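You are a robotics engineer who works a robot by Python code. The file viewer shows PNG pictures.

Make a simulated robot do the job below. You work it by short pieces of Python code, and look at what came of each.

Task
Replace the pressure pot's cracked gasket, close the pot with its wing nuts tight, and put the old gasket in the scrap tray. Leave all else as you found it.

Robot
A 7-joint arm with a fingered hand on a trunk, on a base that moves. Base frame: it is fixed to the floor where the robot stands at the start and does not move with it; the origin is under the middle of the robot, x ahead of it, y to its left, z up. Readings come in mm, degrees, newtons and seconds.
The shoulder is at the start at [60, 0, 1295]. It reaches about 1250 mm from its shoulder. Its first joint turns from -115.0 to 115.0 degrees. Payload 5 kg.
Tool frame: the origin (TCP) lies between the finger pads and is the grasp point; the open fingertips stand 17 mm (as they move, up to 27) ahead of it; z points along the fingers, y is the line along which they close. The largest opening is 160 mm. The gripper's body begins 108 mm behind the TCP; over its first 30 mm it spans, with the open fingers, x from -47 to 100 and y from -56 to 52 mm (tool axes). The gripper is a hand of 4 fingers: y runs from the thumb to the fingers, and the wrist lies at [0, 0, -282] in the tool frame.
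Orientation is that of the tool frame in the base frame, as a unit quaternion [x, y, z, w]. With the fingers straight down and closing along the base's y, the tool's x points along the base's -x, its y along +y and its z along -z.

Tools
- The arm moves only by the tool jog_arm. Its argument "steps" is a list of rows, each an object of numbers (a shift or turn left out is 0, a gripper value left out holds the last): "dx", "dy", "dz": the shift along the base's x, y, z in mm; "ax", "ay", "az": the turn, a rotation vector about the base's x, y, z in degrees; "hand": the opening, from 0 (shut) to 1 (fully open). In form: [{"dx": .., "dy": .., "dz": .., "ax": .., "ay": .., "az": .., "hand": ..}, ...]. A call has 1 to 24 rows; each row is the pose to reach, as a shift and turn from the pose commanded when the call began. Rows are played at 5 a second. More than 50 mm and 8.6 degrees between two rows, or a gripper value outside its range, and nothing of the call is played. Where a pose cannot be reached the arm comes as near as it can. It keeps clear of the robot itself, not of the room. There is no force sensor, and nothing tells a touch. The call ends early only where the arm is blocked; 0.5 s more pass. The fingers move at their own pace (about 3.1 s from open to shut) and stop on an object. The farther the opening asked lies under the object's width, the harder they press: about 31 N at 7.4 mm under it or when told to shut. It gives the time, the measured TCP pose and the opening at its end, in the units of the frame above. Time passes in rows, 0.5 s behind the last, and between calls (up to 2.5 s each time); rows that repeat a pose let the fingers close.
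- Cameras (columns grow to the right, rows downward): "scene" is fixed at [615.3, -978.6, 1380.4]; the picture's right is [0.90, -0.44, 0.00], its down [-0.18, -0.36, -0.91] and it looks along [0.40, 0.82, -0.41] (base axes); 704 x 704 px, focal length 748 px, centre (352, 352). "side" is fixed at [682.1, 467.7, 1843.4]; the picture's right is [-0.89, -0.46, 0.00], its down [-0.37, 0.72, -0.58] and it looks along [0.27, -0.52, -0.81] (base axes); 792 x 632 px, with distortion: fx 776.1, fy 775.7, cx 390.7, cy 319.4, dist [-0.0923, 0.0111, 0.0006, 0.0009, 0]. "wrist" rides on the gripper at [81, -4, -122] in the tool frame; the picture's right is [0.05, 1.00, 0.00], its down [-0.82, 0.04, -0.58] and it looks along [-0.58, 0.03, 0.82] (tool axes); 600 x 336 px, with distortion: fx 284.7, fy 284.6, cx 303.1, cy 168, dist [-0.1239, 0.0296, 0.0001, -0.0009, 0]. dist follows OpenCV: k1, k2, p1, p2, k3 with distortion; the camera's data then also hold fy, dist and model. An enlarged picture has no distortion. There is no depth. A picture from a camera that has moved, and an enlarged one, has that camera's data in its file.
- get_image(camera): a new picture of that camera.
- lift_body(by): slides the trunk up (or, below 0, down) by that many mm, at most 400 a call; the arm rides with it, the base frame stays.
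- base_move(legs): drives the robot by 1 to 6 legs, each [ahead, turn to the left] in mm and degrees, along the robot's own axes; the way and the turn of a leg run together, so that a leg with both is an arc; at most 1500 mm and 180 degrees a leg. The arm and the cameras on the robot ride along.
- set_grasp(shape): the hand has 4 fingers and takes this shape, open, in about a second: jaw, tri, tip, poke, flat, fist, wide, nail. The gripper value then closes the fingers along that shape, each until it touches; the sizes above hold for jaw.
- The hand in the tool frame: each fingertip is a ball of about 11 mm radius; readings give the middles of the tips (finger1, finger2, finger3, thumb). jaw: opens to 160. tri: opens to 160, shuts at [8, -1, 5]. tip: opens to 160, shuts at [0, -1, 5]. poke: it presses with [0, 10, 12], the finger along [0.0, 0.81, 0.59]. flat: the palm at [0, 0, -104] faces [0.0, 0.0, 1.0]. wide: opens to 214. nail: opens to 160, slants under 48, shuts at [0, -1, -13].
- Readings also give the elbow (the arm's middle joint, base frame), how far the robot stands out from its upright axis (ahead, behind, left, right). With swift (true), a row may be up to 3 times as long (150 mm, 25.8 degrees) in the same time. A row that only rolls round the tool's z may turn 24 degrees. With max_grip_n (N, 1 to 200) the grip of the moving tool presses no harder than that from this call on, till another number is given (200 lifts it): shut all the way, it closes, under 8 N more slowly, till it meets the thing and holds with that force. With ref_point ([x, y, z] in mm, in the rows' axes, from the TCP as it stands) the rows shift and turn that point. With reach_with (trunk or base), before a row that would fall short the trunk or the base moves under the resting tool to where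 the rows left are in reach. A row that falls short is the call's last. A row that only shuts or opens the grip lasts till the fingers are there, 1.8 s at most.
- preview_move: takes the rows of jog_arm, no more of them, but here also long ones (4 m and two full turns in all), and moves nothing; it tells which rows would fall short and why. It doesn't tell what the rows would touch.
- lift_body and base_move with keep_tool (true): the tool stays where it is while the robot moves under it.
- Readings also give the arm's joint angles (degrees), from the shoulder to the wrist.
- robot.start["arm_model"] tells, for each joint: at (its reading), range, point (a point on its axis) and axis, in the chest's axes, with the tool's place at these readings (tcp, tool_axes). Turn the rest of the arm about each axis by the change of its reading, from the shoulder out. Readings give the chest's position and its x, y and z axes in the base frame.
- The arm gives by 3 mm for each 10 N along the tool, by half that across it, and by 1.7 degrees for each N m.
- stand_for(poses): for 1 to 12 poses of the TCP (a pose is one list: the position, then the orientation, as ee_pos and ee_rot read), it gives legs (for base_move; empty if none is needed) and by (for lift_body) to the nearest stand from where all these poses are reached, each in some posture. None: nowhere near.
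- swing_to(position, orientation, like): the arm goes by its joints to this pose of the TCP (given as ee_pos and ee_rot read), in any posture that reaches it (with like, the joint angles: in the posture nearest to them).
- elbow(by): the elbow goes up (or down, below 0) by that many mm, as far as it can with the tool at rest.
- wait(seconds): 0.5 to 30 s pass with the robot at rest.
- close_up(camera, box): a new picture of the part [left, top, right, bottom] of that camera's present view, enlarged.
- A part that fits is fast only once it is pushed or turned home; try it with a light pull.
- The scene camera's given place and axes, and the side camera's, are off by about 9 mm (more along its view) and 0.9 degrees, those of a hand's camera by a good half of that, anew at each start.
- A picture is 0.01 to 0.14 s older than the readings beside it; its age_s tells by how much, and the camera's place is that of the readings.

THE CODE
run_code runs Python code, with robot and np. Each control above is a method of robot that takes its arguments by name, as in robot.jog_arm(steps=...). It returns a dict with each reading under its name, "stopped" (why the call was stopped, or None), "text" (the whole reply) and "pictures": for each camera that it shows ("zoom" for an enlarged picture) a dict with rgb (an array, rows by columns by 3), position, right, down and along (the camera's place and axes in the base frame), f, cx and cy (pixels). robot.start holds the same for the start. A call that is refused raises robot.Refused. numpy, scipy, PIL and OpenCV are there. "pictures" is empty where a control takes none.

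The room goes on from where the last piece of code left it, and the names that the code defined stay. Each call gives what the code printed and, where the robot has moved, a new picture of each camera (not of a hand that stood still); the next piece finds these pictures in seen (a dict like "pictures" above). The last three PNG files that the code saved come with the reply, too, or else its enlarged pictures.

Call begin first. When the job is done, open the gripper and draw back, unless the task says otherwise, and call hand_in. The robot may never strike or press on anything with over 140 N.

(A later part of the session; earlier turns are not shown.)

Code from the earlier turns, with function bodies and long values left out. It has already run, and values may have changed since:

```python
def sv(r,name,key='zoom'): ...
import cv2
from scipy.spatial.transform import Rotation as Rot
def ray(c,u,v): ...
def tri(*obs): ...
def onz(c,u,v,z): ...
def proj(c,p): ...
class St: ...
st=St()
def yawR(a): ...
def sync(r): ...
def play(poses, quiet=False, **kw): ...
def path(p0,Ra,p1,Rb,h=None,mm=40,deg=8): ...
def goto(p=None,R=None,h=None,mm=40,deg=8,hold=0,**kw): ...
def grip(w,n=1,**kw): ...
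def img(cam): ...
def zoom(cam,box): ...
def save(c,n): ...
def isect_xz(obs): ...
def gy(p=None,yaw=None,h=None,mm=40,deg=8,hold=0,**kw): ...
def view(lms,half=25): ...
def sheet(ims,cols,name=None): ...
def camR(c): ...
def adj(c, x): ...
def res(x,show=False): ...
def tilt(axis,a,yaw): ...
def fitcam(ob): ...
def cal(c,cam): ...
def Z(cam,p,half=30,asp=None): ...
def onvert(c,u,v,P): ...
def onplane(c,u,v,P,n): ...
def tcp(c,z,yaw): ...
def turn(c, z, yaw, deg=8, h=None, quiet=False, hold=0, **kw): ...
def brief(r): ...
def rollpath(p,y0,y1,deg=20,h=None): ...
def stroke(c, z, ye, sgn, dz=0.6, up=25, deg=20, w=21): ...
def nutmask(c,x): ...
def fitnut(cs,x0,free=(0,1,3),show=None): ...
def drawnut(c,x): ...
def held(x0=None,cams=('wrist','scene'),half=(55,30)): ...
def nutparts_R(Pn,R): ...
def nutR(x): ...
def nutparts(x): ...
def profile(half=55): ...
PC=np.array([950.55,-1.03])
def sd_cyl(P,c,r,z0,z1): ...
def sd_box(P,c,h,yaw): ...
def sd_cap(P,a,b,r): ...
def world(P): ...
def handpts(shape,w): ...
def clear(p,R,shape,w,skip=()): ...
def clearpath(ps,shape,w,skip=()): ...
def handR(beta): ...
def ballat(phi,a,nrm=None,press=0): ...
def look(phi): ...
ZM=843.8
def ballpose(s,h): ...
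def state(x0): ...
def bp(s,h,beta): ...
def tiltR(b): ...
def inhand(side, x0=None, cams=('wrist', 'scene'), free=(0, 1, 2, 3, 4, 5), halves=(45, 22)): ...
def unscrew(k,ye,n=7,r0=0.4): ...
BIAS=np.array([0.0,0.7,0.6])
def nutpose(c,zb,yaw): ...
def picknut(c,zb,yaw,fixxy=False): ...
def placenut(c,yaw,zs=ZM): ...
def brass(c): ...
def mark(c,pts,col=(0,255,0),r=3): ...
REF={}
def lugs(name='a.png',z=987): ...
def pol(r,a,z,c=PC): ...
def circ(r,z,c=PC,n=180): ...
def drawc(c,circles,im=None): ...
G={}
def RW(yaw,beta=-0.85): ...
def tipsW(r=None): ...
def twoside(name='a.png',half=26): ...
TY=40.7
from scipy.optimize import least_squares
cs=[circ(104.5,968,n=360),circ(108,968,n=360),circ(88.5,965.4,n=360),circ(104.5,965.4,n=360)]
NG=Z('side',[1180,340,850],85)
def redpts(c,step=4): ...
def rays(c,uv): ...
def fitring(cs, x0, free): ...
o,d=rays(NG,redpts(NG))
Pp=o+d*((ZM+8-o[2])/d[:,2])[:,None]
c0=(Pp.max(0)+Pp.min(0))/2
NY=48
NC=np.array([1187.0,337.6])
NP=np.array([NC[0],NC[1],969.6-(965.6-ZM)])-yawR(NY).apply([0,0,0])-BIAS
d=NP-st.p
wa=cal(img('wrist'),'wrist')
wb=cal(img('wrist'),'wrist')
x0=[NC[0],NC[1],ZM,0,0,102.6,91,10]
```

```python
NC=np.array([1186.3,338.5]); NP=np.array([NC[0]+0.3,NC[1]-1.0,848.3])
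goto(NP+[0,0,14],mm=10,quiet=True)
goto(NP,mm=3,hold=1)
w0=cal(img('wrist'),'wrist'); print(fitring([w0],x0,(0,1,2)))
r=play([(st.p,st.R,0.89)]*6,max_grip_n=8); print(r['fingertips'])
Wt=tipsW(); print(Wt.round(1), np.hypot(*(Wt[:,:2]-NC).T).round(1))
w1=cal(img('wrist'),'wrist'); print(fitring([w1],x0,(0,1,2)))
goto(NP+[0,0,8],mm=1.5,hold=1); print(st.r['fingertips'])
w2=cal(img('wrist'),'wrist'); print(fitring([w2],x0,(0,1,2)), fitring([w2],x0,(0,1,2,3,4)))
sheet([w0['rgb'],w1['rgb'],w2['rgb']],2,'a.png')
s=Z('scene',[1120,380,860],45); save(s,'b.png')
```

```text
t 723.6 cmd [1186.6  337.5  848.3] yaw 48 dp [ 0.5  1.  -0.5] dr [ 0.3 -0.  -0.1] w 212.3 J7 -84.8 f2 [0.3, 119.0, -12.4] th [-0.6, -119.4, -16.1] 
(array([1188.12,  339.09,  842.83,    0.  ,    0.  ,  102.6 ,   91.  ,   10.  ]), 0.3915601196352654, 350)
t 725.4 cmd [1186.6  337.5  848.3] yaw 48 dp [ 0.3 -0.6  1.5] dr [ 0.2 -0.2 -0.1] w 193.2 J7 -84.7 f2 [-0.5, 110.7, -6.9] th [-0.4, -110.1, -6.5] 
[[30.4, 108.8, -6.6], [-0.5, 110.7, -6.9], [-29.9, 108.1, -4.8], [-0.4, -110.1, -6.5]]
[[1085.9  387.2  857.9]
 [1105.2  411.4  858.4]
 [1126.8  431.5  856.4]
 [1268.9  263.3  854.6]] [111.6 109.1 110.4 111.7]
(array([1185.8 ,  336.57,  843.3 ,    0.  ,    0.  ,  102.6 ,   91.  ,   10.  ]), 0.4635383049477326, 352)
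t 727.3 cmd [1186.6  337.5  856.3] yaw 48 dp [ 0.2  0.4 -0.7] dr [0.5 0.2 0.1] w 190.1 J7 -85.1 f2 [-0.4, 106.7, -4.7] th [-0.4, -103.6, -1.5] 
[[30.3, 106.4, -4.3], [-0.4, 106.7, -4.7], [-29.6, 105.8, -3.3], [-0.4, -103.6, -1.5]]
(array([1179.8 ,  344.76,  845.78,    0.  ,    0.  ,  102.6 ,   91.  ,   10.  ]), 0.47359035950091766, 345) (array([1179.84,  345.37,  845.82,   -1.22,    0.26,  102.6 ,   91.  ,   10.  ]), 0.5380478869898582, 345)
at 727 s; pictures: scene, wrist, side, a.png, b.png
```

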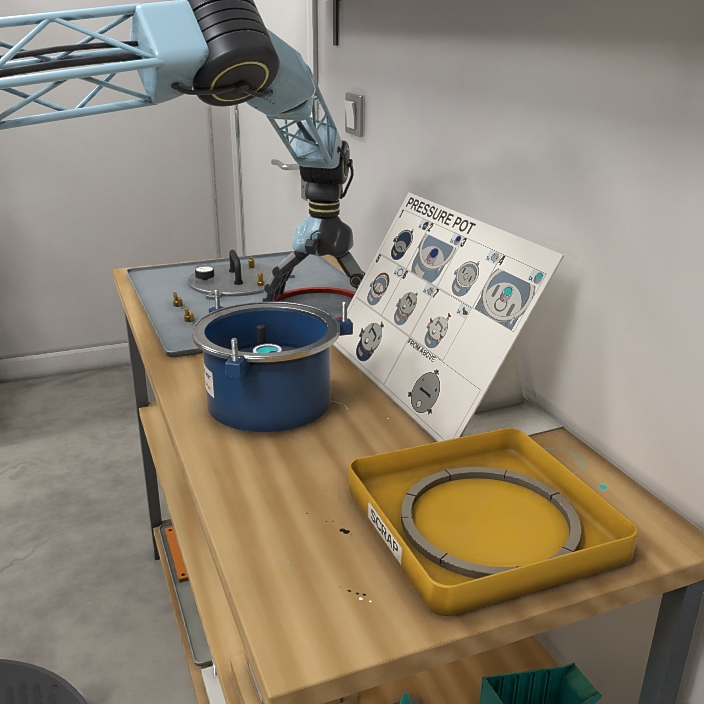

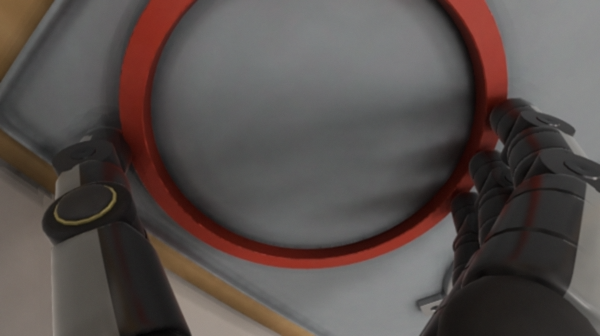

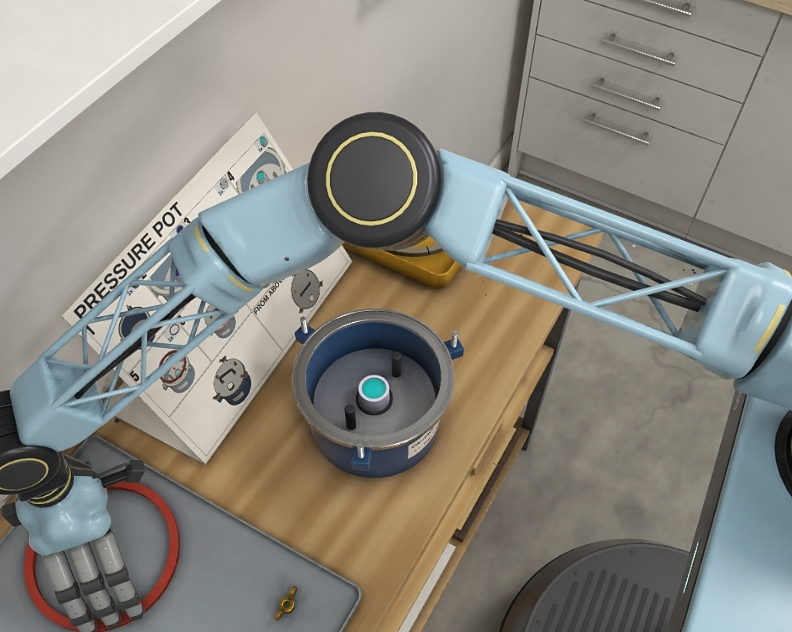

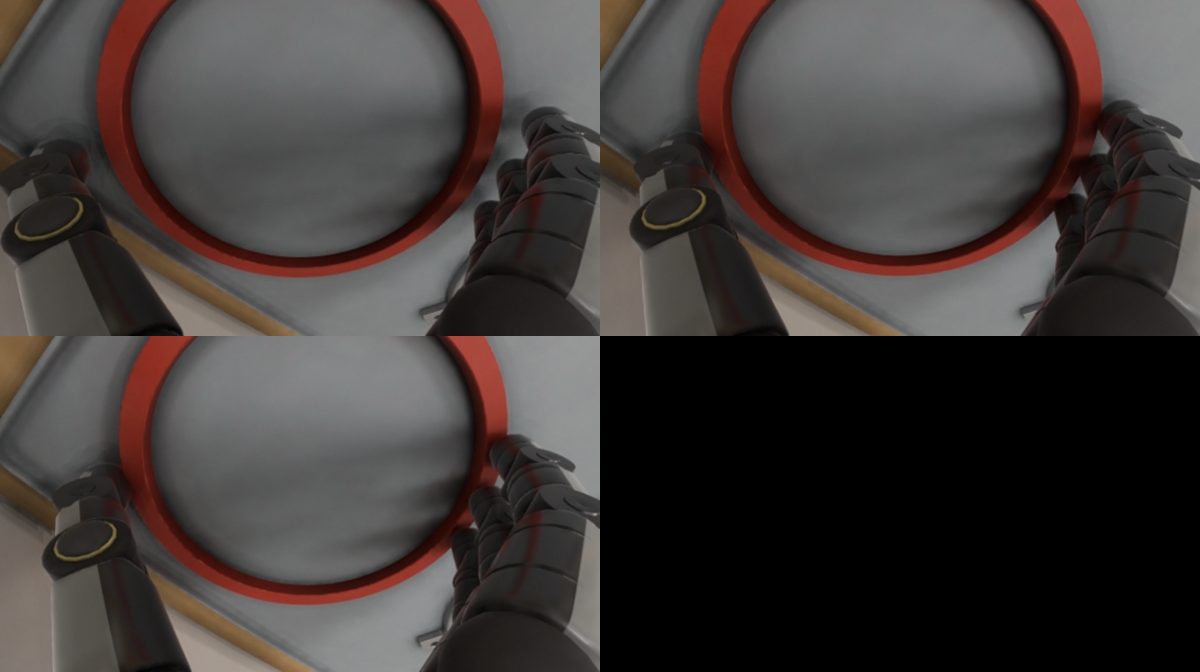

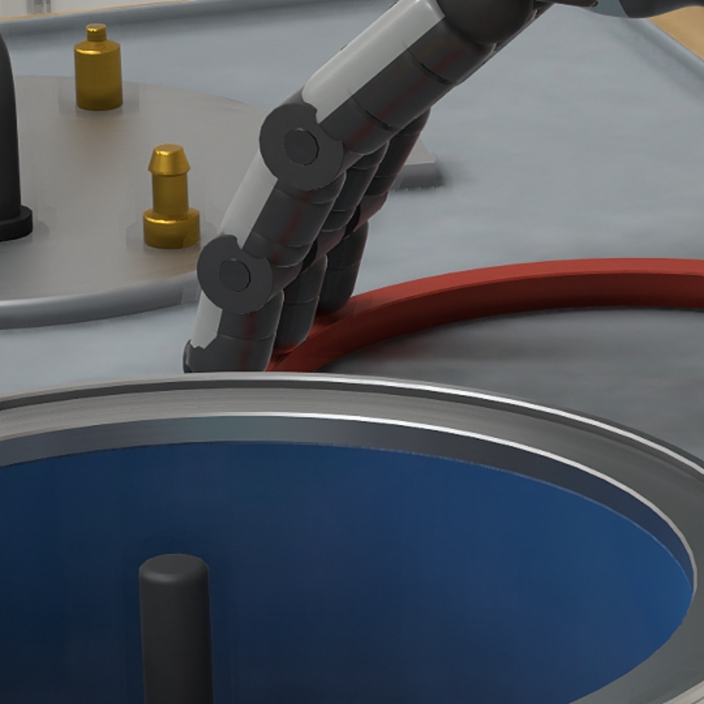

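```python
play([(st.p,st.R,1.0)]*3)
goto(NP+[0,0,20],mm=6,hold=1)
w=cal(img('wrist'),'wrist'); xr,e,n=fitring([w],[1180,345,ZM,0,0,102.6,91,10],(0,1,2)); print(xr,e)
from scipy.ndimage import map_coordinates, gaussian_filter
def edgefit(c,x0,free,curves,angs,win=3.0,it=3):
    # curves: list of (r,dz); fits by the strongest colour step along the normals
    im=np.stack([gaussian_filter(c['rgb'][...,k].astype(float),0.8) for k in range(3)],-1); H,W=im.shape[:2]
    x=np.array(x0,float); free=list(free)
    def pts(x,r,dz,a):
        Rr=Rot.from_rotvec([x[3],x[4],0],degrees=True); a=np.radians(a)
        return Rr.apply(np.stack([r*np.cos(a),r*np.sin(a),np.full(len(a),dz)],1))+x[:3]
    for k in range(it):
        obs=[]
        for (r,dz),aa in zip(curves,angs):
            aa=np.array(aa,float); u=proj(c,pts(x,r,dz,aa)); t=proj(c,pts(x,r,dz,aa+0.5))-u; t/=np.linalg.norm(t,axis=1,keepdims=True); nn=np.stack([-t[:,1],t[:,0]],1)
            ok=(u[:,0]>6)&(u[:,0]<W-7)&(u[:,1]>6)&(u[:,1]<H-7); aa,u,nn=aa[ok],u[ok],nn[ok]
            s=np.linspace(-win,win,41); q=u[:,None,:]+s[None,:,None]*nn[:,None,:]
            v=np.stack([map_coordinates(im[...,j],[q[...,1],q[...,0]],order=1) for j in range(3)],-1)
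            g=np.linalg.norm(v[:,4:]-v[:,:-4],axis=2); j=g.argmax(1); ok=(j>0)&(j<g.shape[1]-1)&(g.max(1)>4)
            obs.append((r,dz,aa[ok],(u+s[j+2][:,None]*nn)[ok],nn[ok]))
        def res(v):
            y=x.copy(); y[free]=v
            return np.concatenate([((proj(c,pts(y,r,dz,a))-m)*nn).sum(1) for r,dz,a,m,nn in obs])
        x[free]=least_squares(res,x[free],loss='cauchy',f_scale=0.4).x; e=res(x[free])
    return x,float(np.median(np.abs(e))),len(e)
def intool(c,p):
    # point in the tool frame, by the wrist camera's pose
    M=np.array([c['right'],c['down'],c['along']]); q=M@(np.array(p)-np.array(c['position']))
    return q
for nm,c,cen,yw in (('old',REF['g_seated'],[PC[0],PC[1],965.6],58),('new open',w0,[1188,339,842.8],48),('new shut',w1,[1185.8,336.6,843.3],48)):
    aa=np.r_[np.arange(-125,-100,2),np.arange(-70,65,2),np.arange(115,130,2)]+yw
    x,e,n=edgefit(c,[*cen,0,0],(0,1,2),[(102.4,9.7)],[aa])
    print(nm,x.round(1),round(e,2),n,'camera height above it',round(c['position'][2]-x[2],1))
```

```text
t 728.7 cmd [1186.6  337.5  856.3] yaw 48 dp [-0.3  1.7  0.1] dr [ 0.3 -0.   0.1] w 213.8 J7 -84.8 f2 [-0.6, 117.7, -11.4] th [0.0, -119.1, -15.4] 
t 729.7 cmd [1186.6  337.5  868.3] yaw 48 dp [-0.4  0.9  0.2] dr [ 0.3 -0.   0.1] w 213.8 J7 -84.7 f2 [-0.6, 117.7, -11.4] th [0.0, -119.1, -15.4] 
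[1179.57  343.63  844.09    0.      0.    102.6    91.     10.  ] 0.4028127177485601
old [950.9  -2.  964.5   0.    0. ] 0.17 79 camera height above it 131.3
new open [1188.   339.2  843.5    0.     0. ] 0.16 89 camera height above it 131.1
new shut [1185.7  336.8  844.     0.     0. ] 0.16 89 camera height above it 132.3
at 730 s; pictures: scene, wrist, side
```

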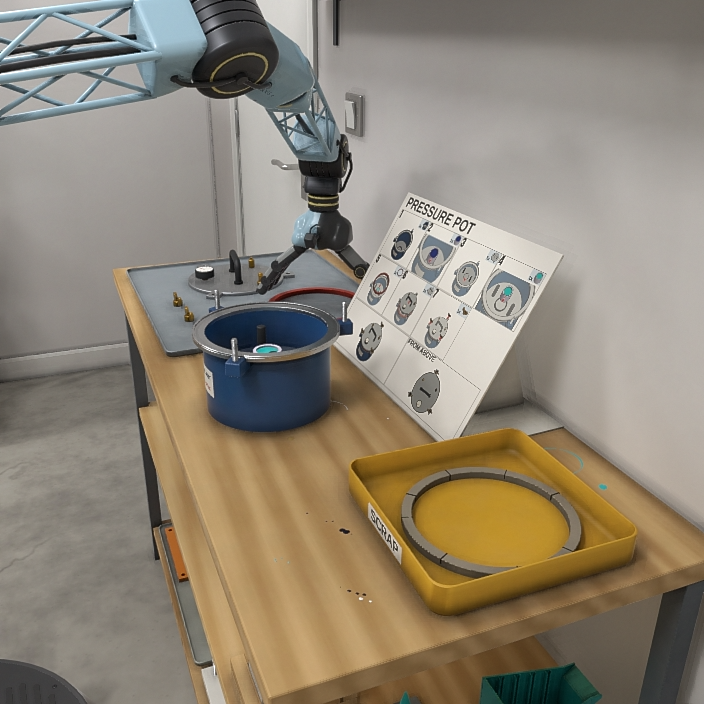

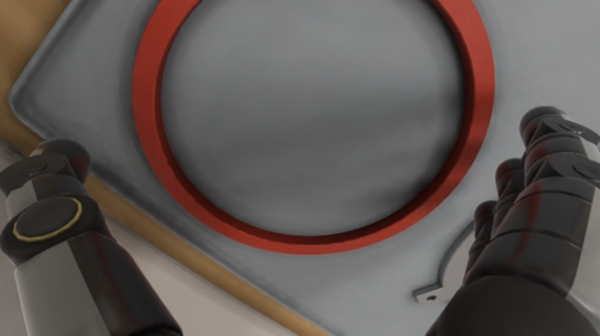

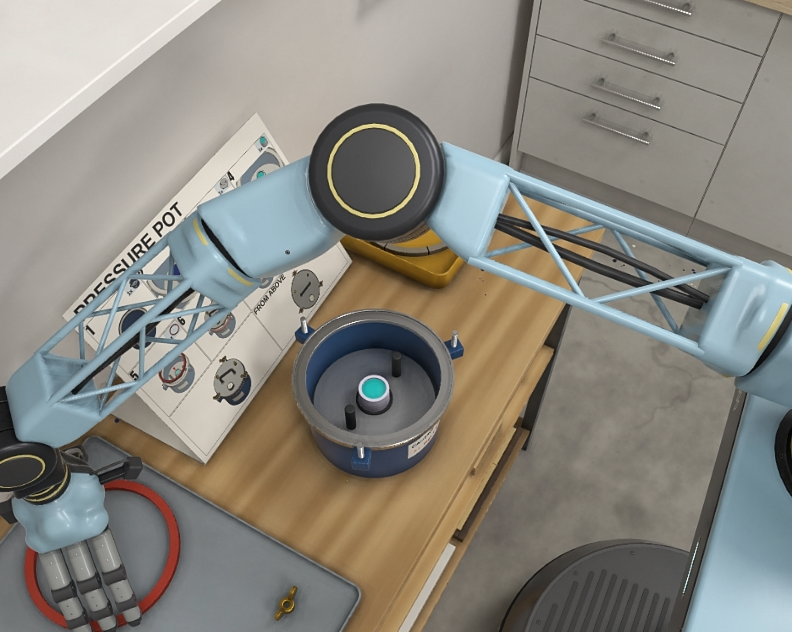

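```python
NC=np.array([1179.6,343.8]); NP=np.array([NC[0]+0.1,NC[1]-1.0,847.2])
goto(NP+[0,0,14],RW(NY,0.15),mm=10,quiet=True)
goto(NP,mm=3,hold=1)
def ringW(c,cen,yw,free=(0,1,2)):
    aa=np.r_[np.arange(-125,-100,2),np.arange(-70,65,2),np.arange(115,130,2)]+yw
    x,_,_=fitring([c],[*cen,0,0,102.6,91,10],(0,1,2))
    x,e,n=edgefit(c,x[:5],free,[(102.4,9.7)],[aa]); r=st.r
    Rm=Rot.from_quat(r['ee_rot']); rel=Rm.inv().apply(x[:3]-np.array(r['ee_pos']))
    print('ring',x.round(1),round(e,2),'cam height',round(c['position'][2]-x[2],1),'in tool',rel.round(1)); return x
w0=cal(img('wrist'),'wrist'); ringW(w0,[*NC,ZM],NY)
r=play([(st.p,st.R,0.89)]*4,max_grip_n=8); print(r['fingertips'])
Wt=tipsW(); print(Wt.round(1), np.hypot(*(Wt[:,:2]-NC).T).round(1))
w1=cal(img('wrist'),'wrist'); ringW(w1,[*NC,ZM],NY)
goto(NP+[0,0,8],mm=1.5,hold=1); print(st.r['fingertips'])
w2=cal(img('wrist'),'wrist'); ringW(w2,[*NC,ZM+7],NY)
r=robot.wait(seconds=5); st.r=r; print(r['gripper_width'],r['fingertips'])
w3=cal(img('wrist'),'wrist'); ringW(w3,[*NC,ZM+7],NY)
sheet([w0['rgb'],w1['rgb'],w2['rgb'],w3['rgb']],2,'a.png')
s=Z('scene',[1120,380,860],45); save(s,'b.png')
```

```text
t 732.1 cmd [1179.7  342.8  847.2] yaw 48 dp [-0.7  2.  -0.3] dr [0.1 0.  0.1] w 213.8 J7 -82.5 f2 [-0.2, 118.9, -10.5] th [0.0, -119.1, -15.4] 
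ring [1178.6  343.6  844.5    0.     0. ] 0.15 cam height 129.6 in tool [ 1.2 -0.5  2.4]
t 733.8 cmd [1179.7  342.8  847.2] yaw 48 dp [0.9 1.7 1.1] dr [ 0.4 -0.1  0. ] w 197.3 J7 -82.8 f2 [-0.4, 109.8, -6.5] th [0.7, -112.0, -9.0] 
[[29.8, 108.2, -5.4], [-0.4, 109.8, -6.5], [-29.4, 108.0, -5.1], [0.7, -112.0, -9.0]]
[[1080.2  394.7  853.6]
 [1099.2  418.2  854.9]
 [1120.   438.6  853.7]
 [1263.3  269.   857.2]] [111.7 109.5 112.  112.3]
ring [1179.9  342.8  844.8    0.     0. ] 0.15 cam height 131.0 in tool [ 1.8 -0.6  3.5]
t 735.3 cmd [1179.7  342.8  855.2] yaw 48 dp [1.2 0.7 0.5] dr [ 0.2 -0.1  0. ] w 197.1 J7 -82.6 f2 [0.1, 109.8, -5.8] th [0.7, -112.0, -9.0] 
[[30.5, 107.5, -4.1], [0.1, 109.8, -5.8], [-30.1, 105.4, -3.2], [0.7, -112.0, -9.0]]
ring [1181.5  340.6  849.8    0.     0. ] 0.3 cam height 131.7 in tool [ 1.8 -2.4  5.9]
195.8 [[29.6, 106.4, -4.2], [0.7, 110.8, -7.4], [-29.6, 107.2, -4.3], [-0.7, -111.3, -9.5]]
ring [1182.3  342.   849.1    0.     0. ] 0.16 cam height 132.0 in tool [ 0.2 -2.2  6.4]
at 740 s; pictures: scene, wrist, side, a.png, b.png
```

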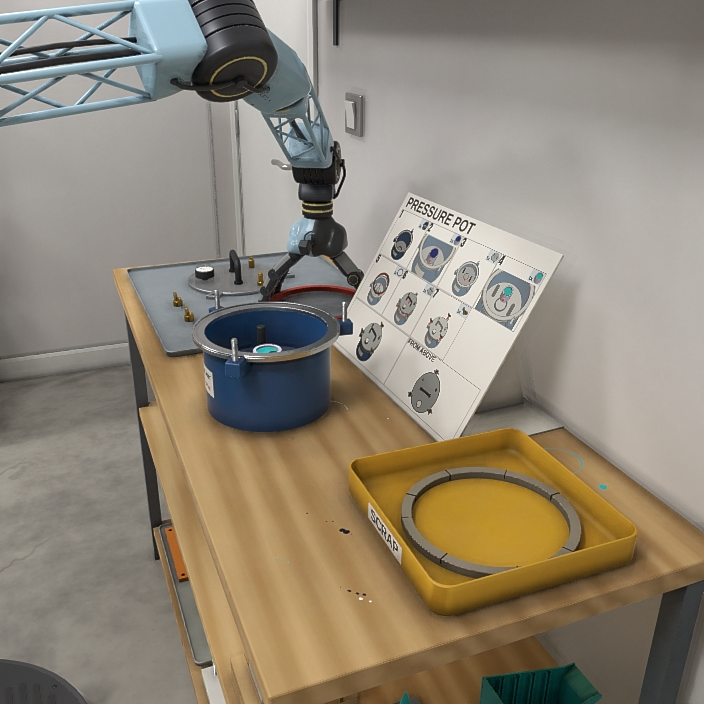

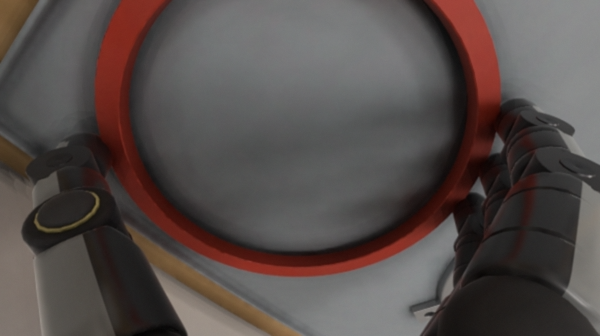

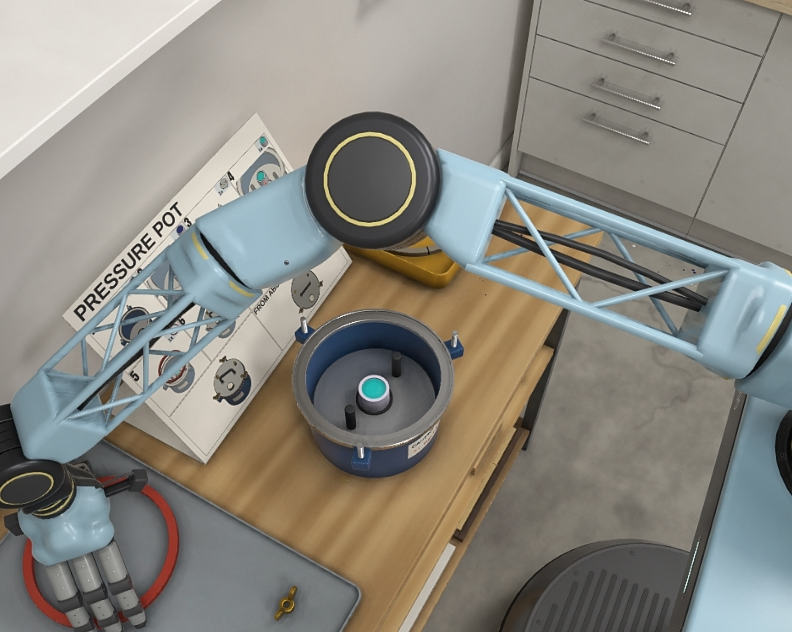

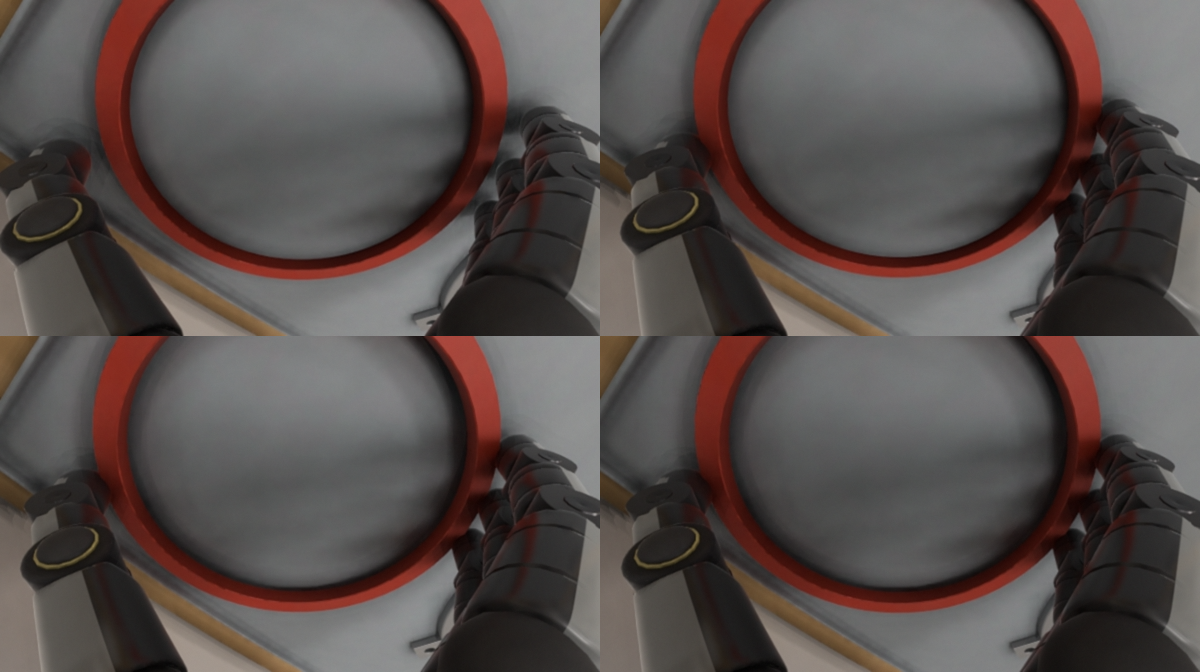

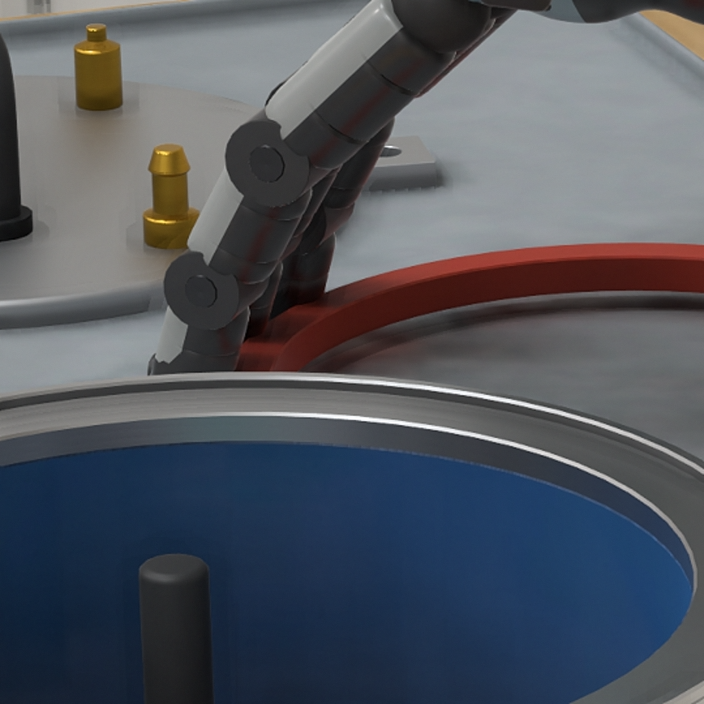

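```python
cen=np.array([*NC,858.])
def ends(): return [Z('wrist',pol(100,NY-90,858,NC),22),Z('wrist',pol(100,NY+90,858,NC),22)]
e0=ends()
goto(NP+[0,0,14],mm=3,quiet=True)
goto(NP+[-8,6,14],mm=8,quiet=True); goto(NP+[0,0,8],mm=8,quiet=True)
r=robot.wait(seconds=6); st.r=r; print(r['gripper_width'],r['fingertips'])
w4=cal(img('wrist'),'wrist'); ringW(w4,[*NC,ZM+7],NY)
e1=ends()
d=np.abs(w4['rgb'].astype(int)-w3['rgb'].astype(int)).clip(0,63).astype(np.uint8)*4
sheet([c['rgb'] for c in e0+e1],2,'a.png'); save(d,'b.png')
```

```text
196.8 [[29.7, 107.4, -5.0], [0.7, 110.8, -7.4], [-30.0, 105.6, -4.1], [-0.4, -111.5, -7.9]]
ring [1180.6  340.7  849.3    0.     0. ] 0.18 cam height 132.1 in tool [ 1.  -2.3  6.2]
at 749 s; pictures: scene, wrist, side, a.png, b.png
```

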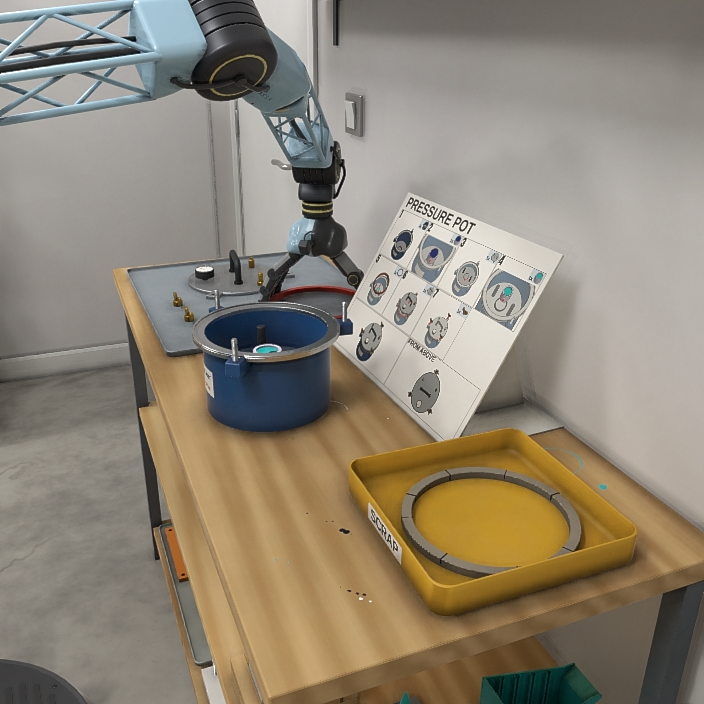

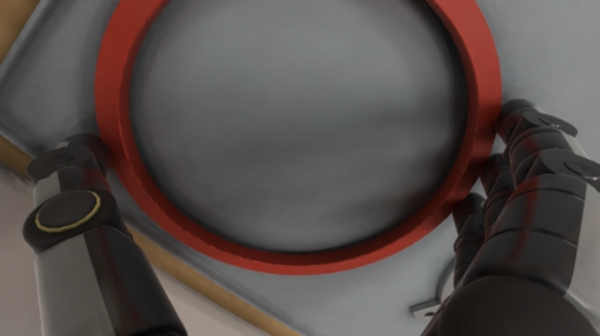

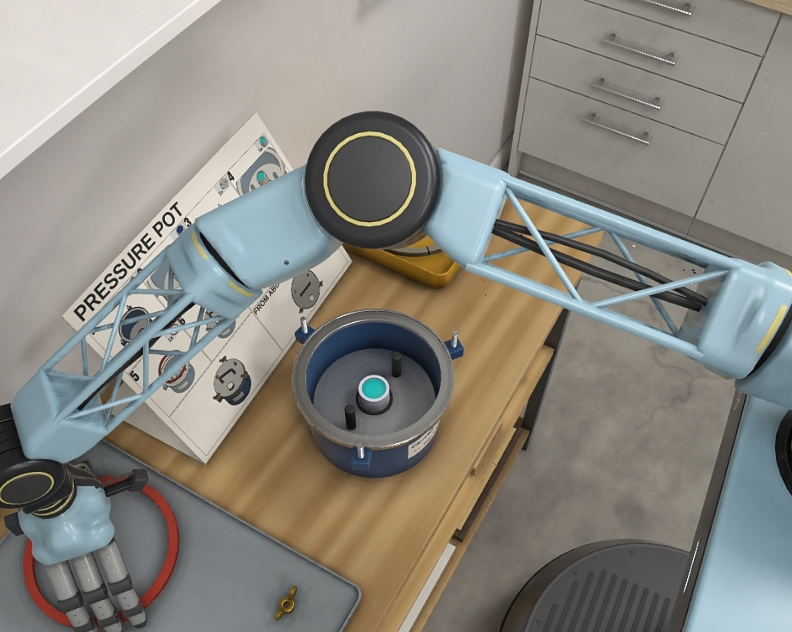

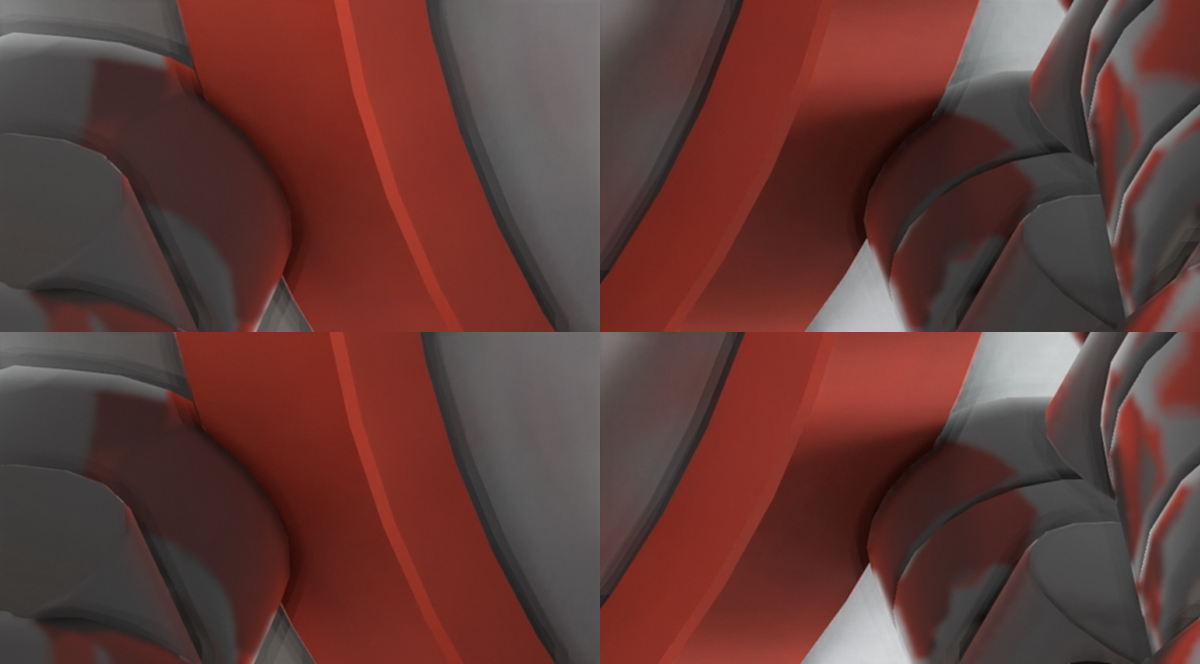

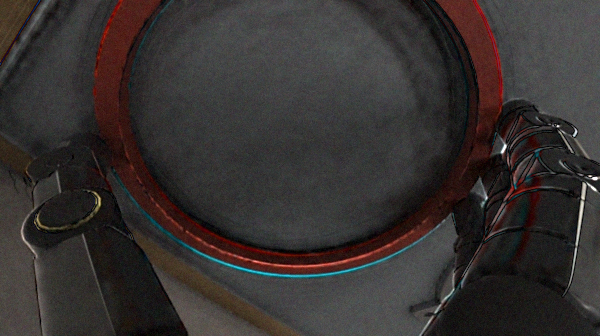

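```python
def ring5(cs,cen,yw,Rm=None,pr=True):
    x,e,n=fitring(cs,[*cen,0,0,102.5,91.0,10],(0,1,2,3,4,5,6) if len(cs)>1 else (0,1,2,3,4))
    t=yawR(yw).inv().apply([x[3],x[4],0])
    if pr: print(x.round(2),round(e,2),n,'tilt about tool x,y',t[:2].round(2))
    return x
for w in (w0,w1,w2,w3,w4): ring5([w],[*NC,ZM+4],NY)
r=robot.wait(seconds=8); st.r=r; print(r['gripper_width'],r['fingertips'])
w5=cal(img('wrist'),'wrist'); ring5([w5],[*NC,ZM+4],NY)
sd=Z('side',[*NC,855],85); sc=Z('scene',[*NC,855],60)
ring5([w5,sd,sc],[*NC,ZM+4],NY)
def nrm(a): a=a.astype(float); return a/a.mean()*80
d=np.abs(nrm(w5['rgb'])-nrm(w4['rgb'])).clip(0,63).astype(np.uint8)*4; save(d,'b.png'); save(sc,'a.png')
```

```text
[1178.46  343.91  844.06   -0.44   -0.08  102.5    91.     10.  ] 0.38 352 tilt about tool x,y [0.35 0.28]
[1179.92  343.42  844.66   -0.62    0.09  102.5    91.     10.  ] 0.51 354 tilt about tool x,y [0.35 0.52]
[1181.58  341.72  849.61   -0.88   -0.1   102.5    91.     10.  ] 0.32 358 tilt about tool x,y [0.66 0.59]
[1181.34  342.44  849.09   -0.59   -0.26  102.5    91.     10.  ] 0.39 354 tilt about tool x,y [0.59 0.27]
[1180.91  341.7   849.11   -0.78    0.17  102.5    91.     10.  ] 0.32 354 tilt about tool x,y [0.4  0.69]
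196.9 [[29.7, 106.7, -3.5], [0.6, 110.0, -6.7], [-30.0, 105.6, -4.1], [-0.8, -110.9, -9.2]]
[1181.24  341.5   849.09   -0.49   -0.23  102.5    91.     10.  ] 0.31 358 tilt about tool x,y [0.5  0.21]
[1181.88  340.84  849.11    0.51    0.31  102.54   91.38   10.  ] 0.38 1181 tilt about tool x,y [-0.57 -0.18]
at 757 s; pictures: scene, wrist, side, b.png, a.png
```

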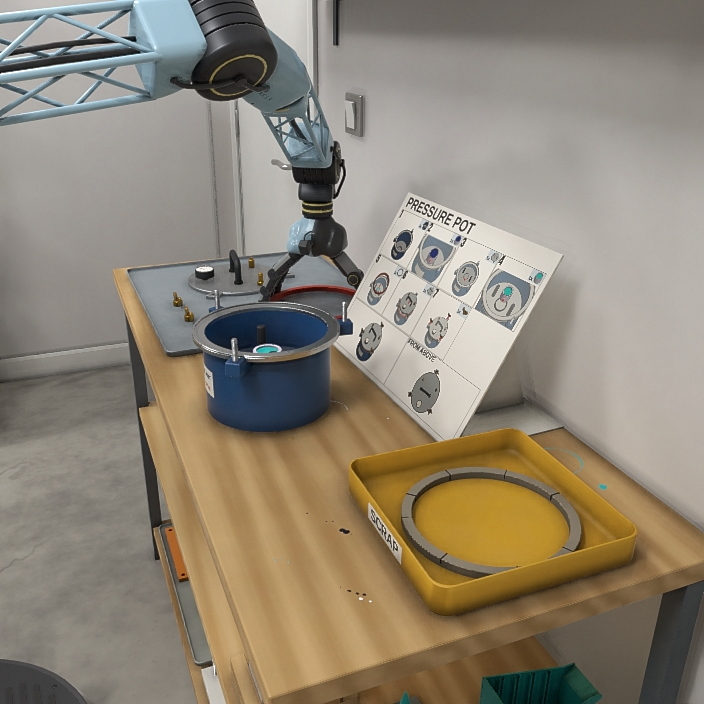

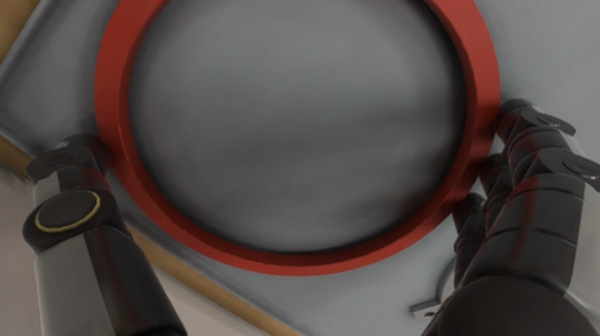

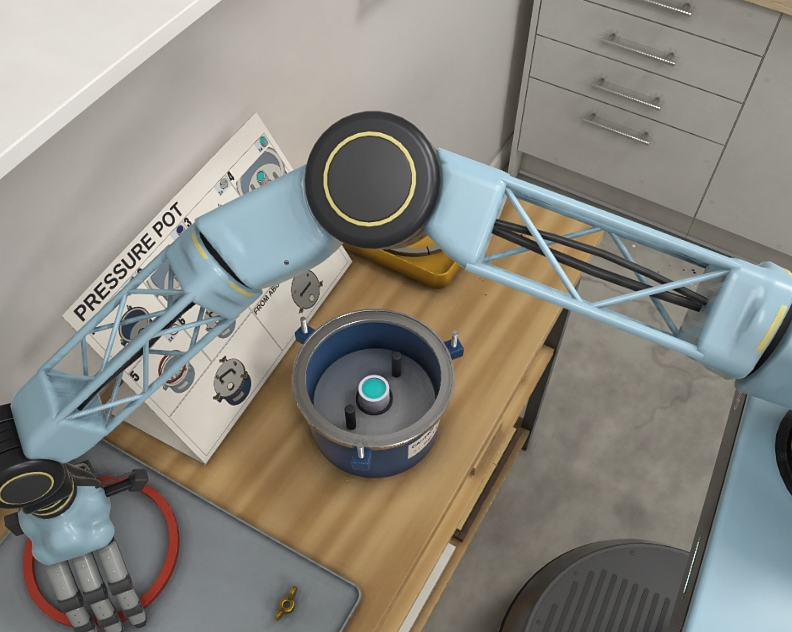

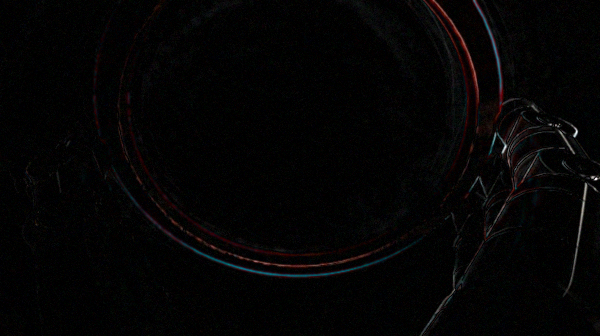

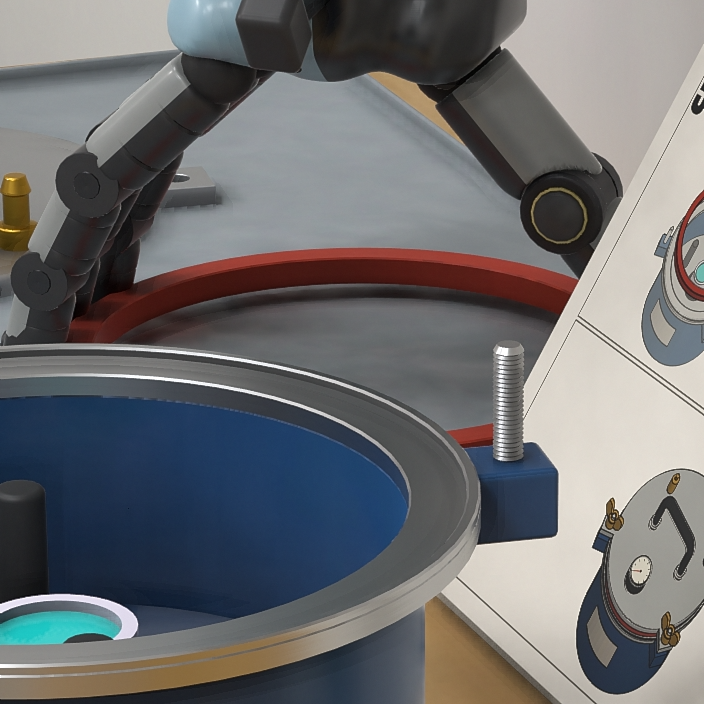

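```python
goto(NP+[0,0,30],mm=6,quiet=True)
goto(NP+[-15,0,55],mm=10,quiet=True)
goto([1020,330,945],mm=15,quiet=True)
goto([1000,300,1028],mm=15,quiet=True)
w=cal(img('wrist'),'wrist'); ringW(w,st.p+[0,0,-6],NY)
RING=np.array([1.0,-2.0,6.0])
def ringpose(zb,R): return np.array([PC[0],PC[1],zb])-R.apply(RING)-BIAS
R1=RW(58,0.15)
goto(ringpose(1022,R1),R1,mm=15,deg=2,hold=2); st.yaw=58
def ringall(zb):
    w=cal(img('wrist'),'wrist'); sd=Z('side',[PC[0],PC[1],zb+3],95); sc=Z('scene',[PC[0],PC[1],zb+3],85)
    for nm,cs in (('wrist',[w]),('side+scene',[sd,sc]),('all',[w,sd,sc])):
        print(nm,end=' '); x=ring5(cs,[PC[0],PC[1],zb],58)
        if nm=='side+scene': xs=x
    return xs,w,sd,sc
xs,w,sd,sc=ringall(1022); save(sd,'a.png'); save(sc,'b.png')
```

```text
ring [1000.8  298.6 1022.8    0.     0. ] 0.28 cam height 132.3 in tool [ 2.  -2.8  4.4]
t 768.4 cmd [ 949.4    0.2 1027.4] yaw 48 dp [ 1.   2.1 -0.8] dr [0.1 0.  0.2] w 195.1 J7 -94.7 f2 [-0.1, 110.2, -5.6] th [0.8, -110.8, -8.5] 
wrist [ 950.82   -0.15 1019.36   -1.38    0.54  102.5    91.     10.  ] 0.54 353 tilt about tool x,y [0.27 1.45]
side+scene [ 950.69   -0.08 1021.8    -1.01    0.86  102.44   91.18   10.  ] 0.28 1038 tilt about tool x,y [-0.2   1.31]
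all [ 950.67   -0.02 1021.74   -0.99    0.85  102.34   91.05   10.  ] 0.41 1391 tilt about tool x,y [-0.2   1.29]
at 768 s; pictures: scene, wrist, side, a.png, b.png
```

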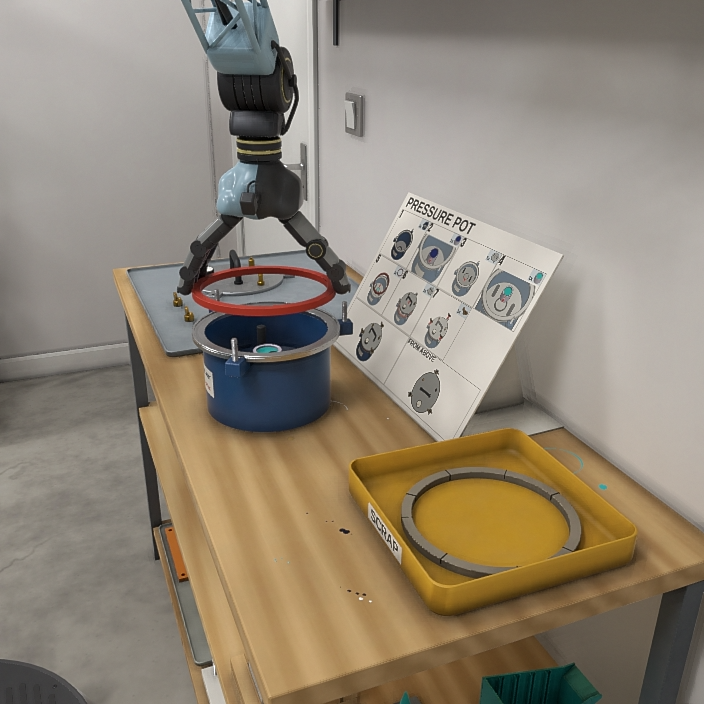

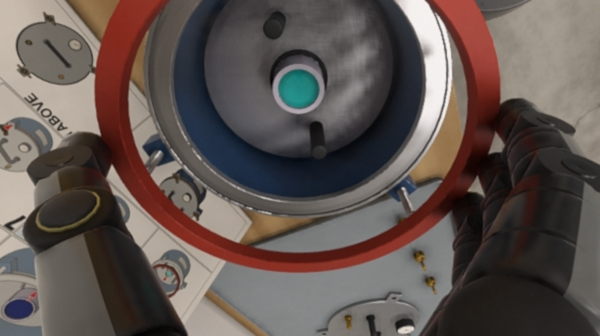

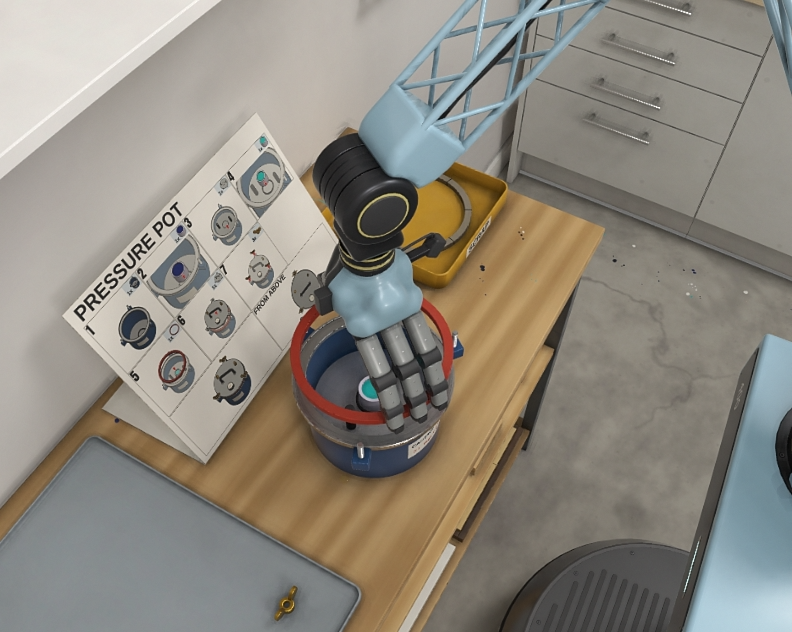

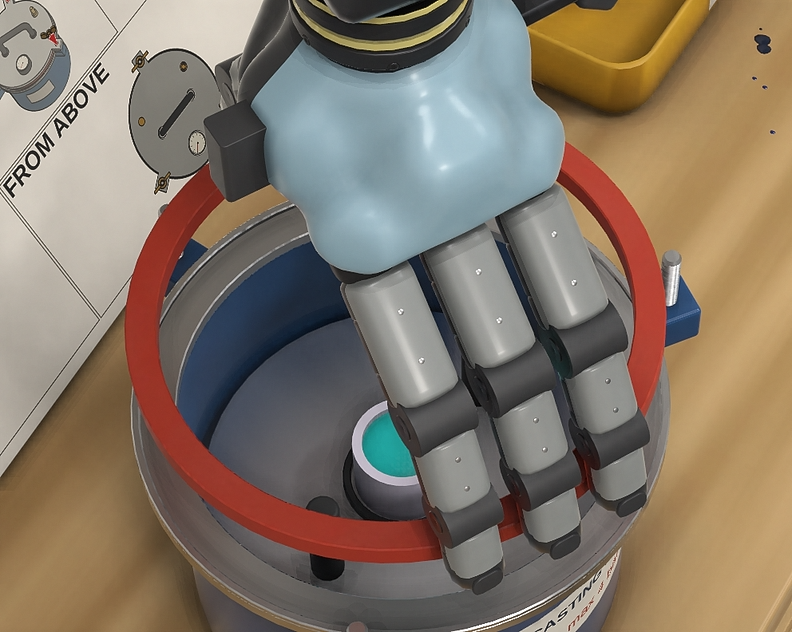

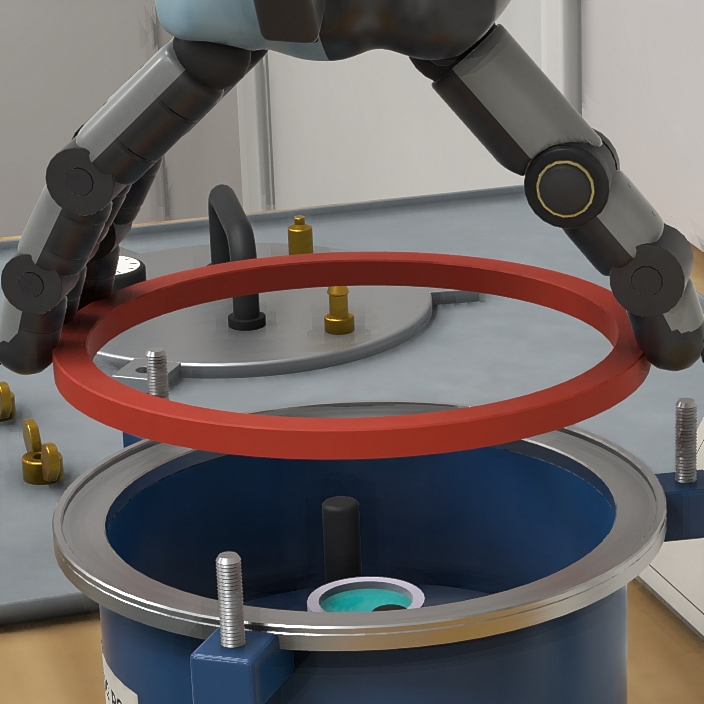

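```python
def servo(x,target,mm=6,g=1.0,gt=1.0,**kw):
    Rc=Rot.from_rotvec([-x[3]*gt,-x[4]*gt,0],degrees=True); c=np.array(x[:3])
    t=np.array(target,float); t=np.r_[c[:2]+g*(t[:2]-c[:2]),t[2]]
    return goto(t+Rc.apply(st.p-c),Rc*st.R,mm=mm,deg=1,hold=1,**kw)
servo(xs,[PC[0],PC[1],980],mm=7)
xs,w,sd,sc=ringall(980)
servo(xs,[PC[0],PC[1],971],mm=2)
xs,w,sd,sc=ringall(971); save(sd,'a.png'); twoside('b.png')
```

```text
t 769.9 cmd [949.1  -0.9 985.6] yaw 58 dp [0.8 0.9 0.3] dr [ 0.3 -0.  -0.2] w 196.5 J7 -91.0 f2 [-1.0, 109.4, -7.0] th [0.8, -110.8, -8.5] 
wrist [950.69  -0.82 978.25  -0.74   0.03 102.5   91.    10.  ] 0.53 354 tilt about tool x,y [0.37 0.64]
side+scene [950.84  -1.14 980.84   0.04   0.03 102.42  91.22  10.  ] 0.37 1032 tilt about tool x,y [-0.05 -0.01]
all [950.74  -0.97 980.64   0.16  -0.02 102.25  91.03  10.  ] 0.64 1386 tilt about tool x,y [-0.07 -0.15]
t 771.4 cmd [948.9  -0.8 975.7] yaw 58 dp [0.6 1.8 0.8] dr [ 0.3  0.  -0.2] w 195.8 J7 -90.2 f2 [0.0, 109.8, -5.9] th [0.8, -110.8, -8.5] 
wrist [950.5   -0.7  968.4   -1.97   0.12 102.5   91.    10.  ] 0.41 350 tilt about tool x,y [0.94 1.74]
side+scene [950.06  -0.95 969.91  -1.85   0.77 102.49  91.1   10.  ] 0.33 1011 tilt about tool x,y [0.33 1.98]
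all [950.11  -0.9  969.84  -1.83   0.74 102.36  91.02  10.  ] 0.46 1361 tilt about tool x,y [0.34 1.94]
at 771 s; pictures: scene, wrist, side, a.png, b.png
```

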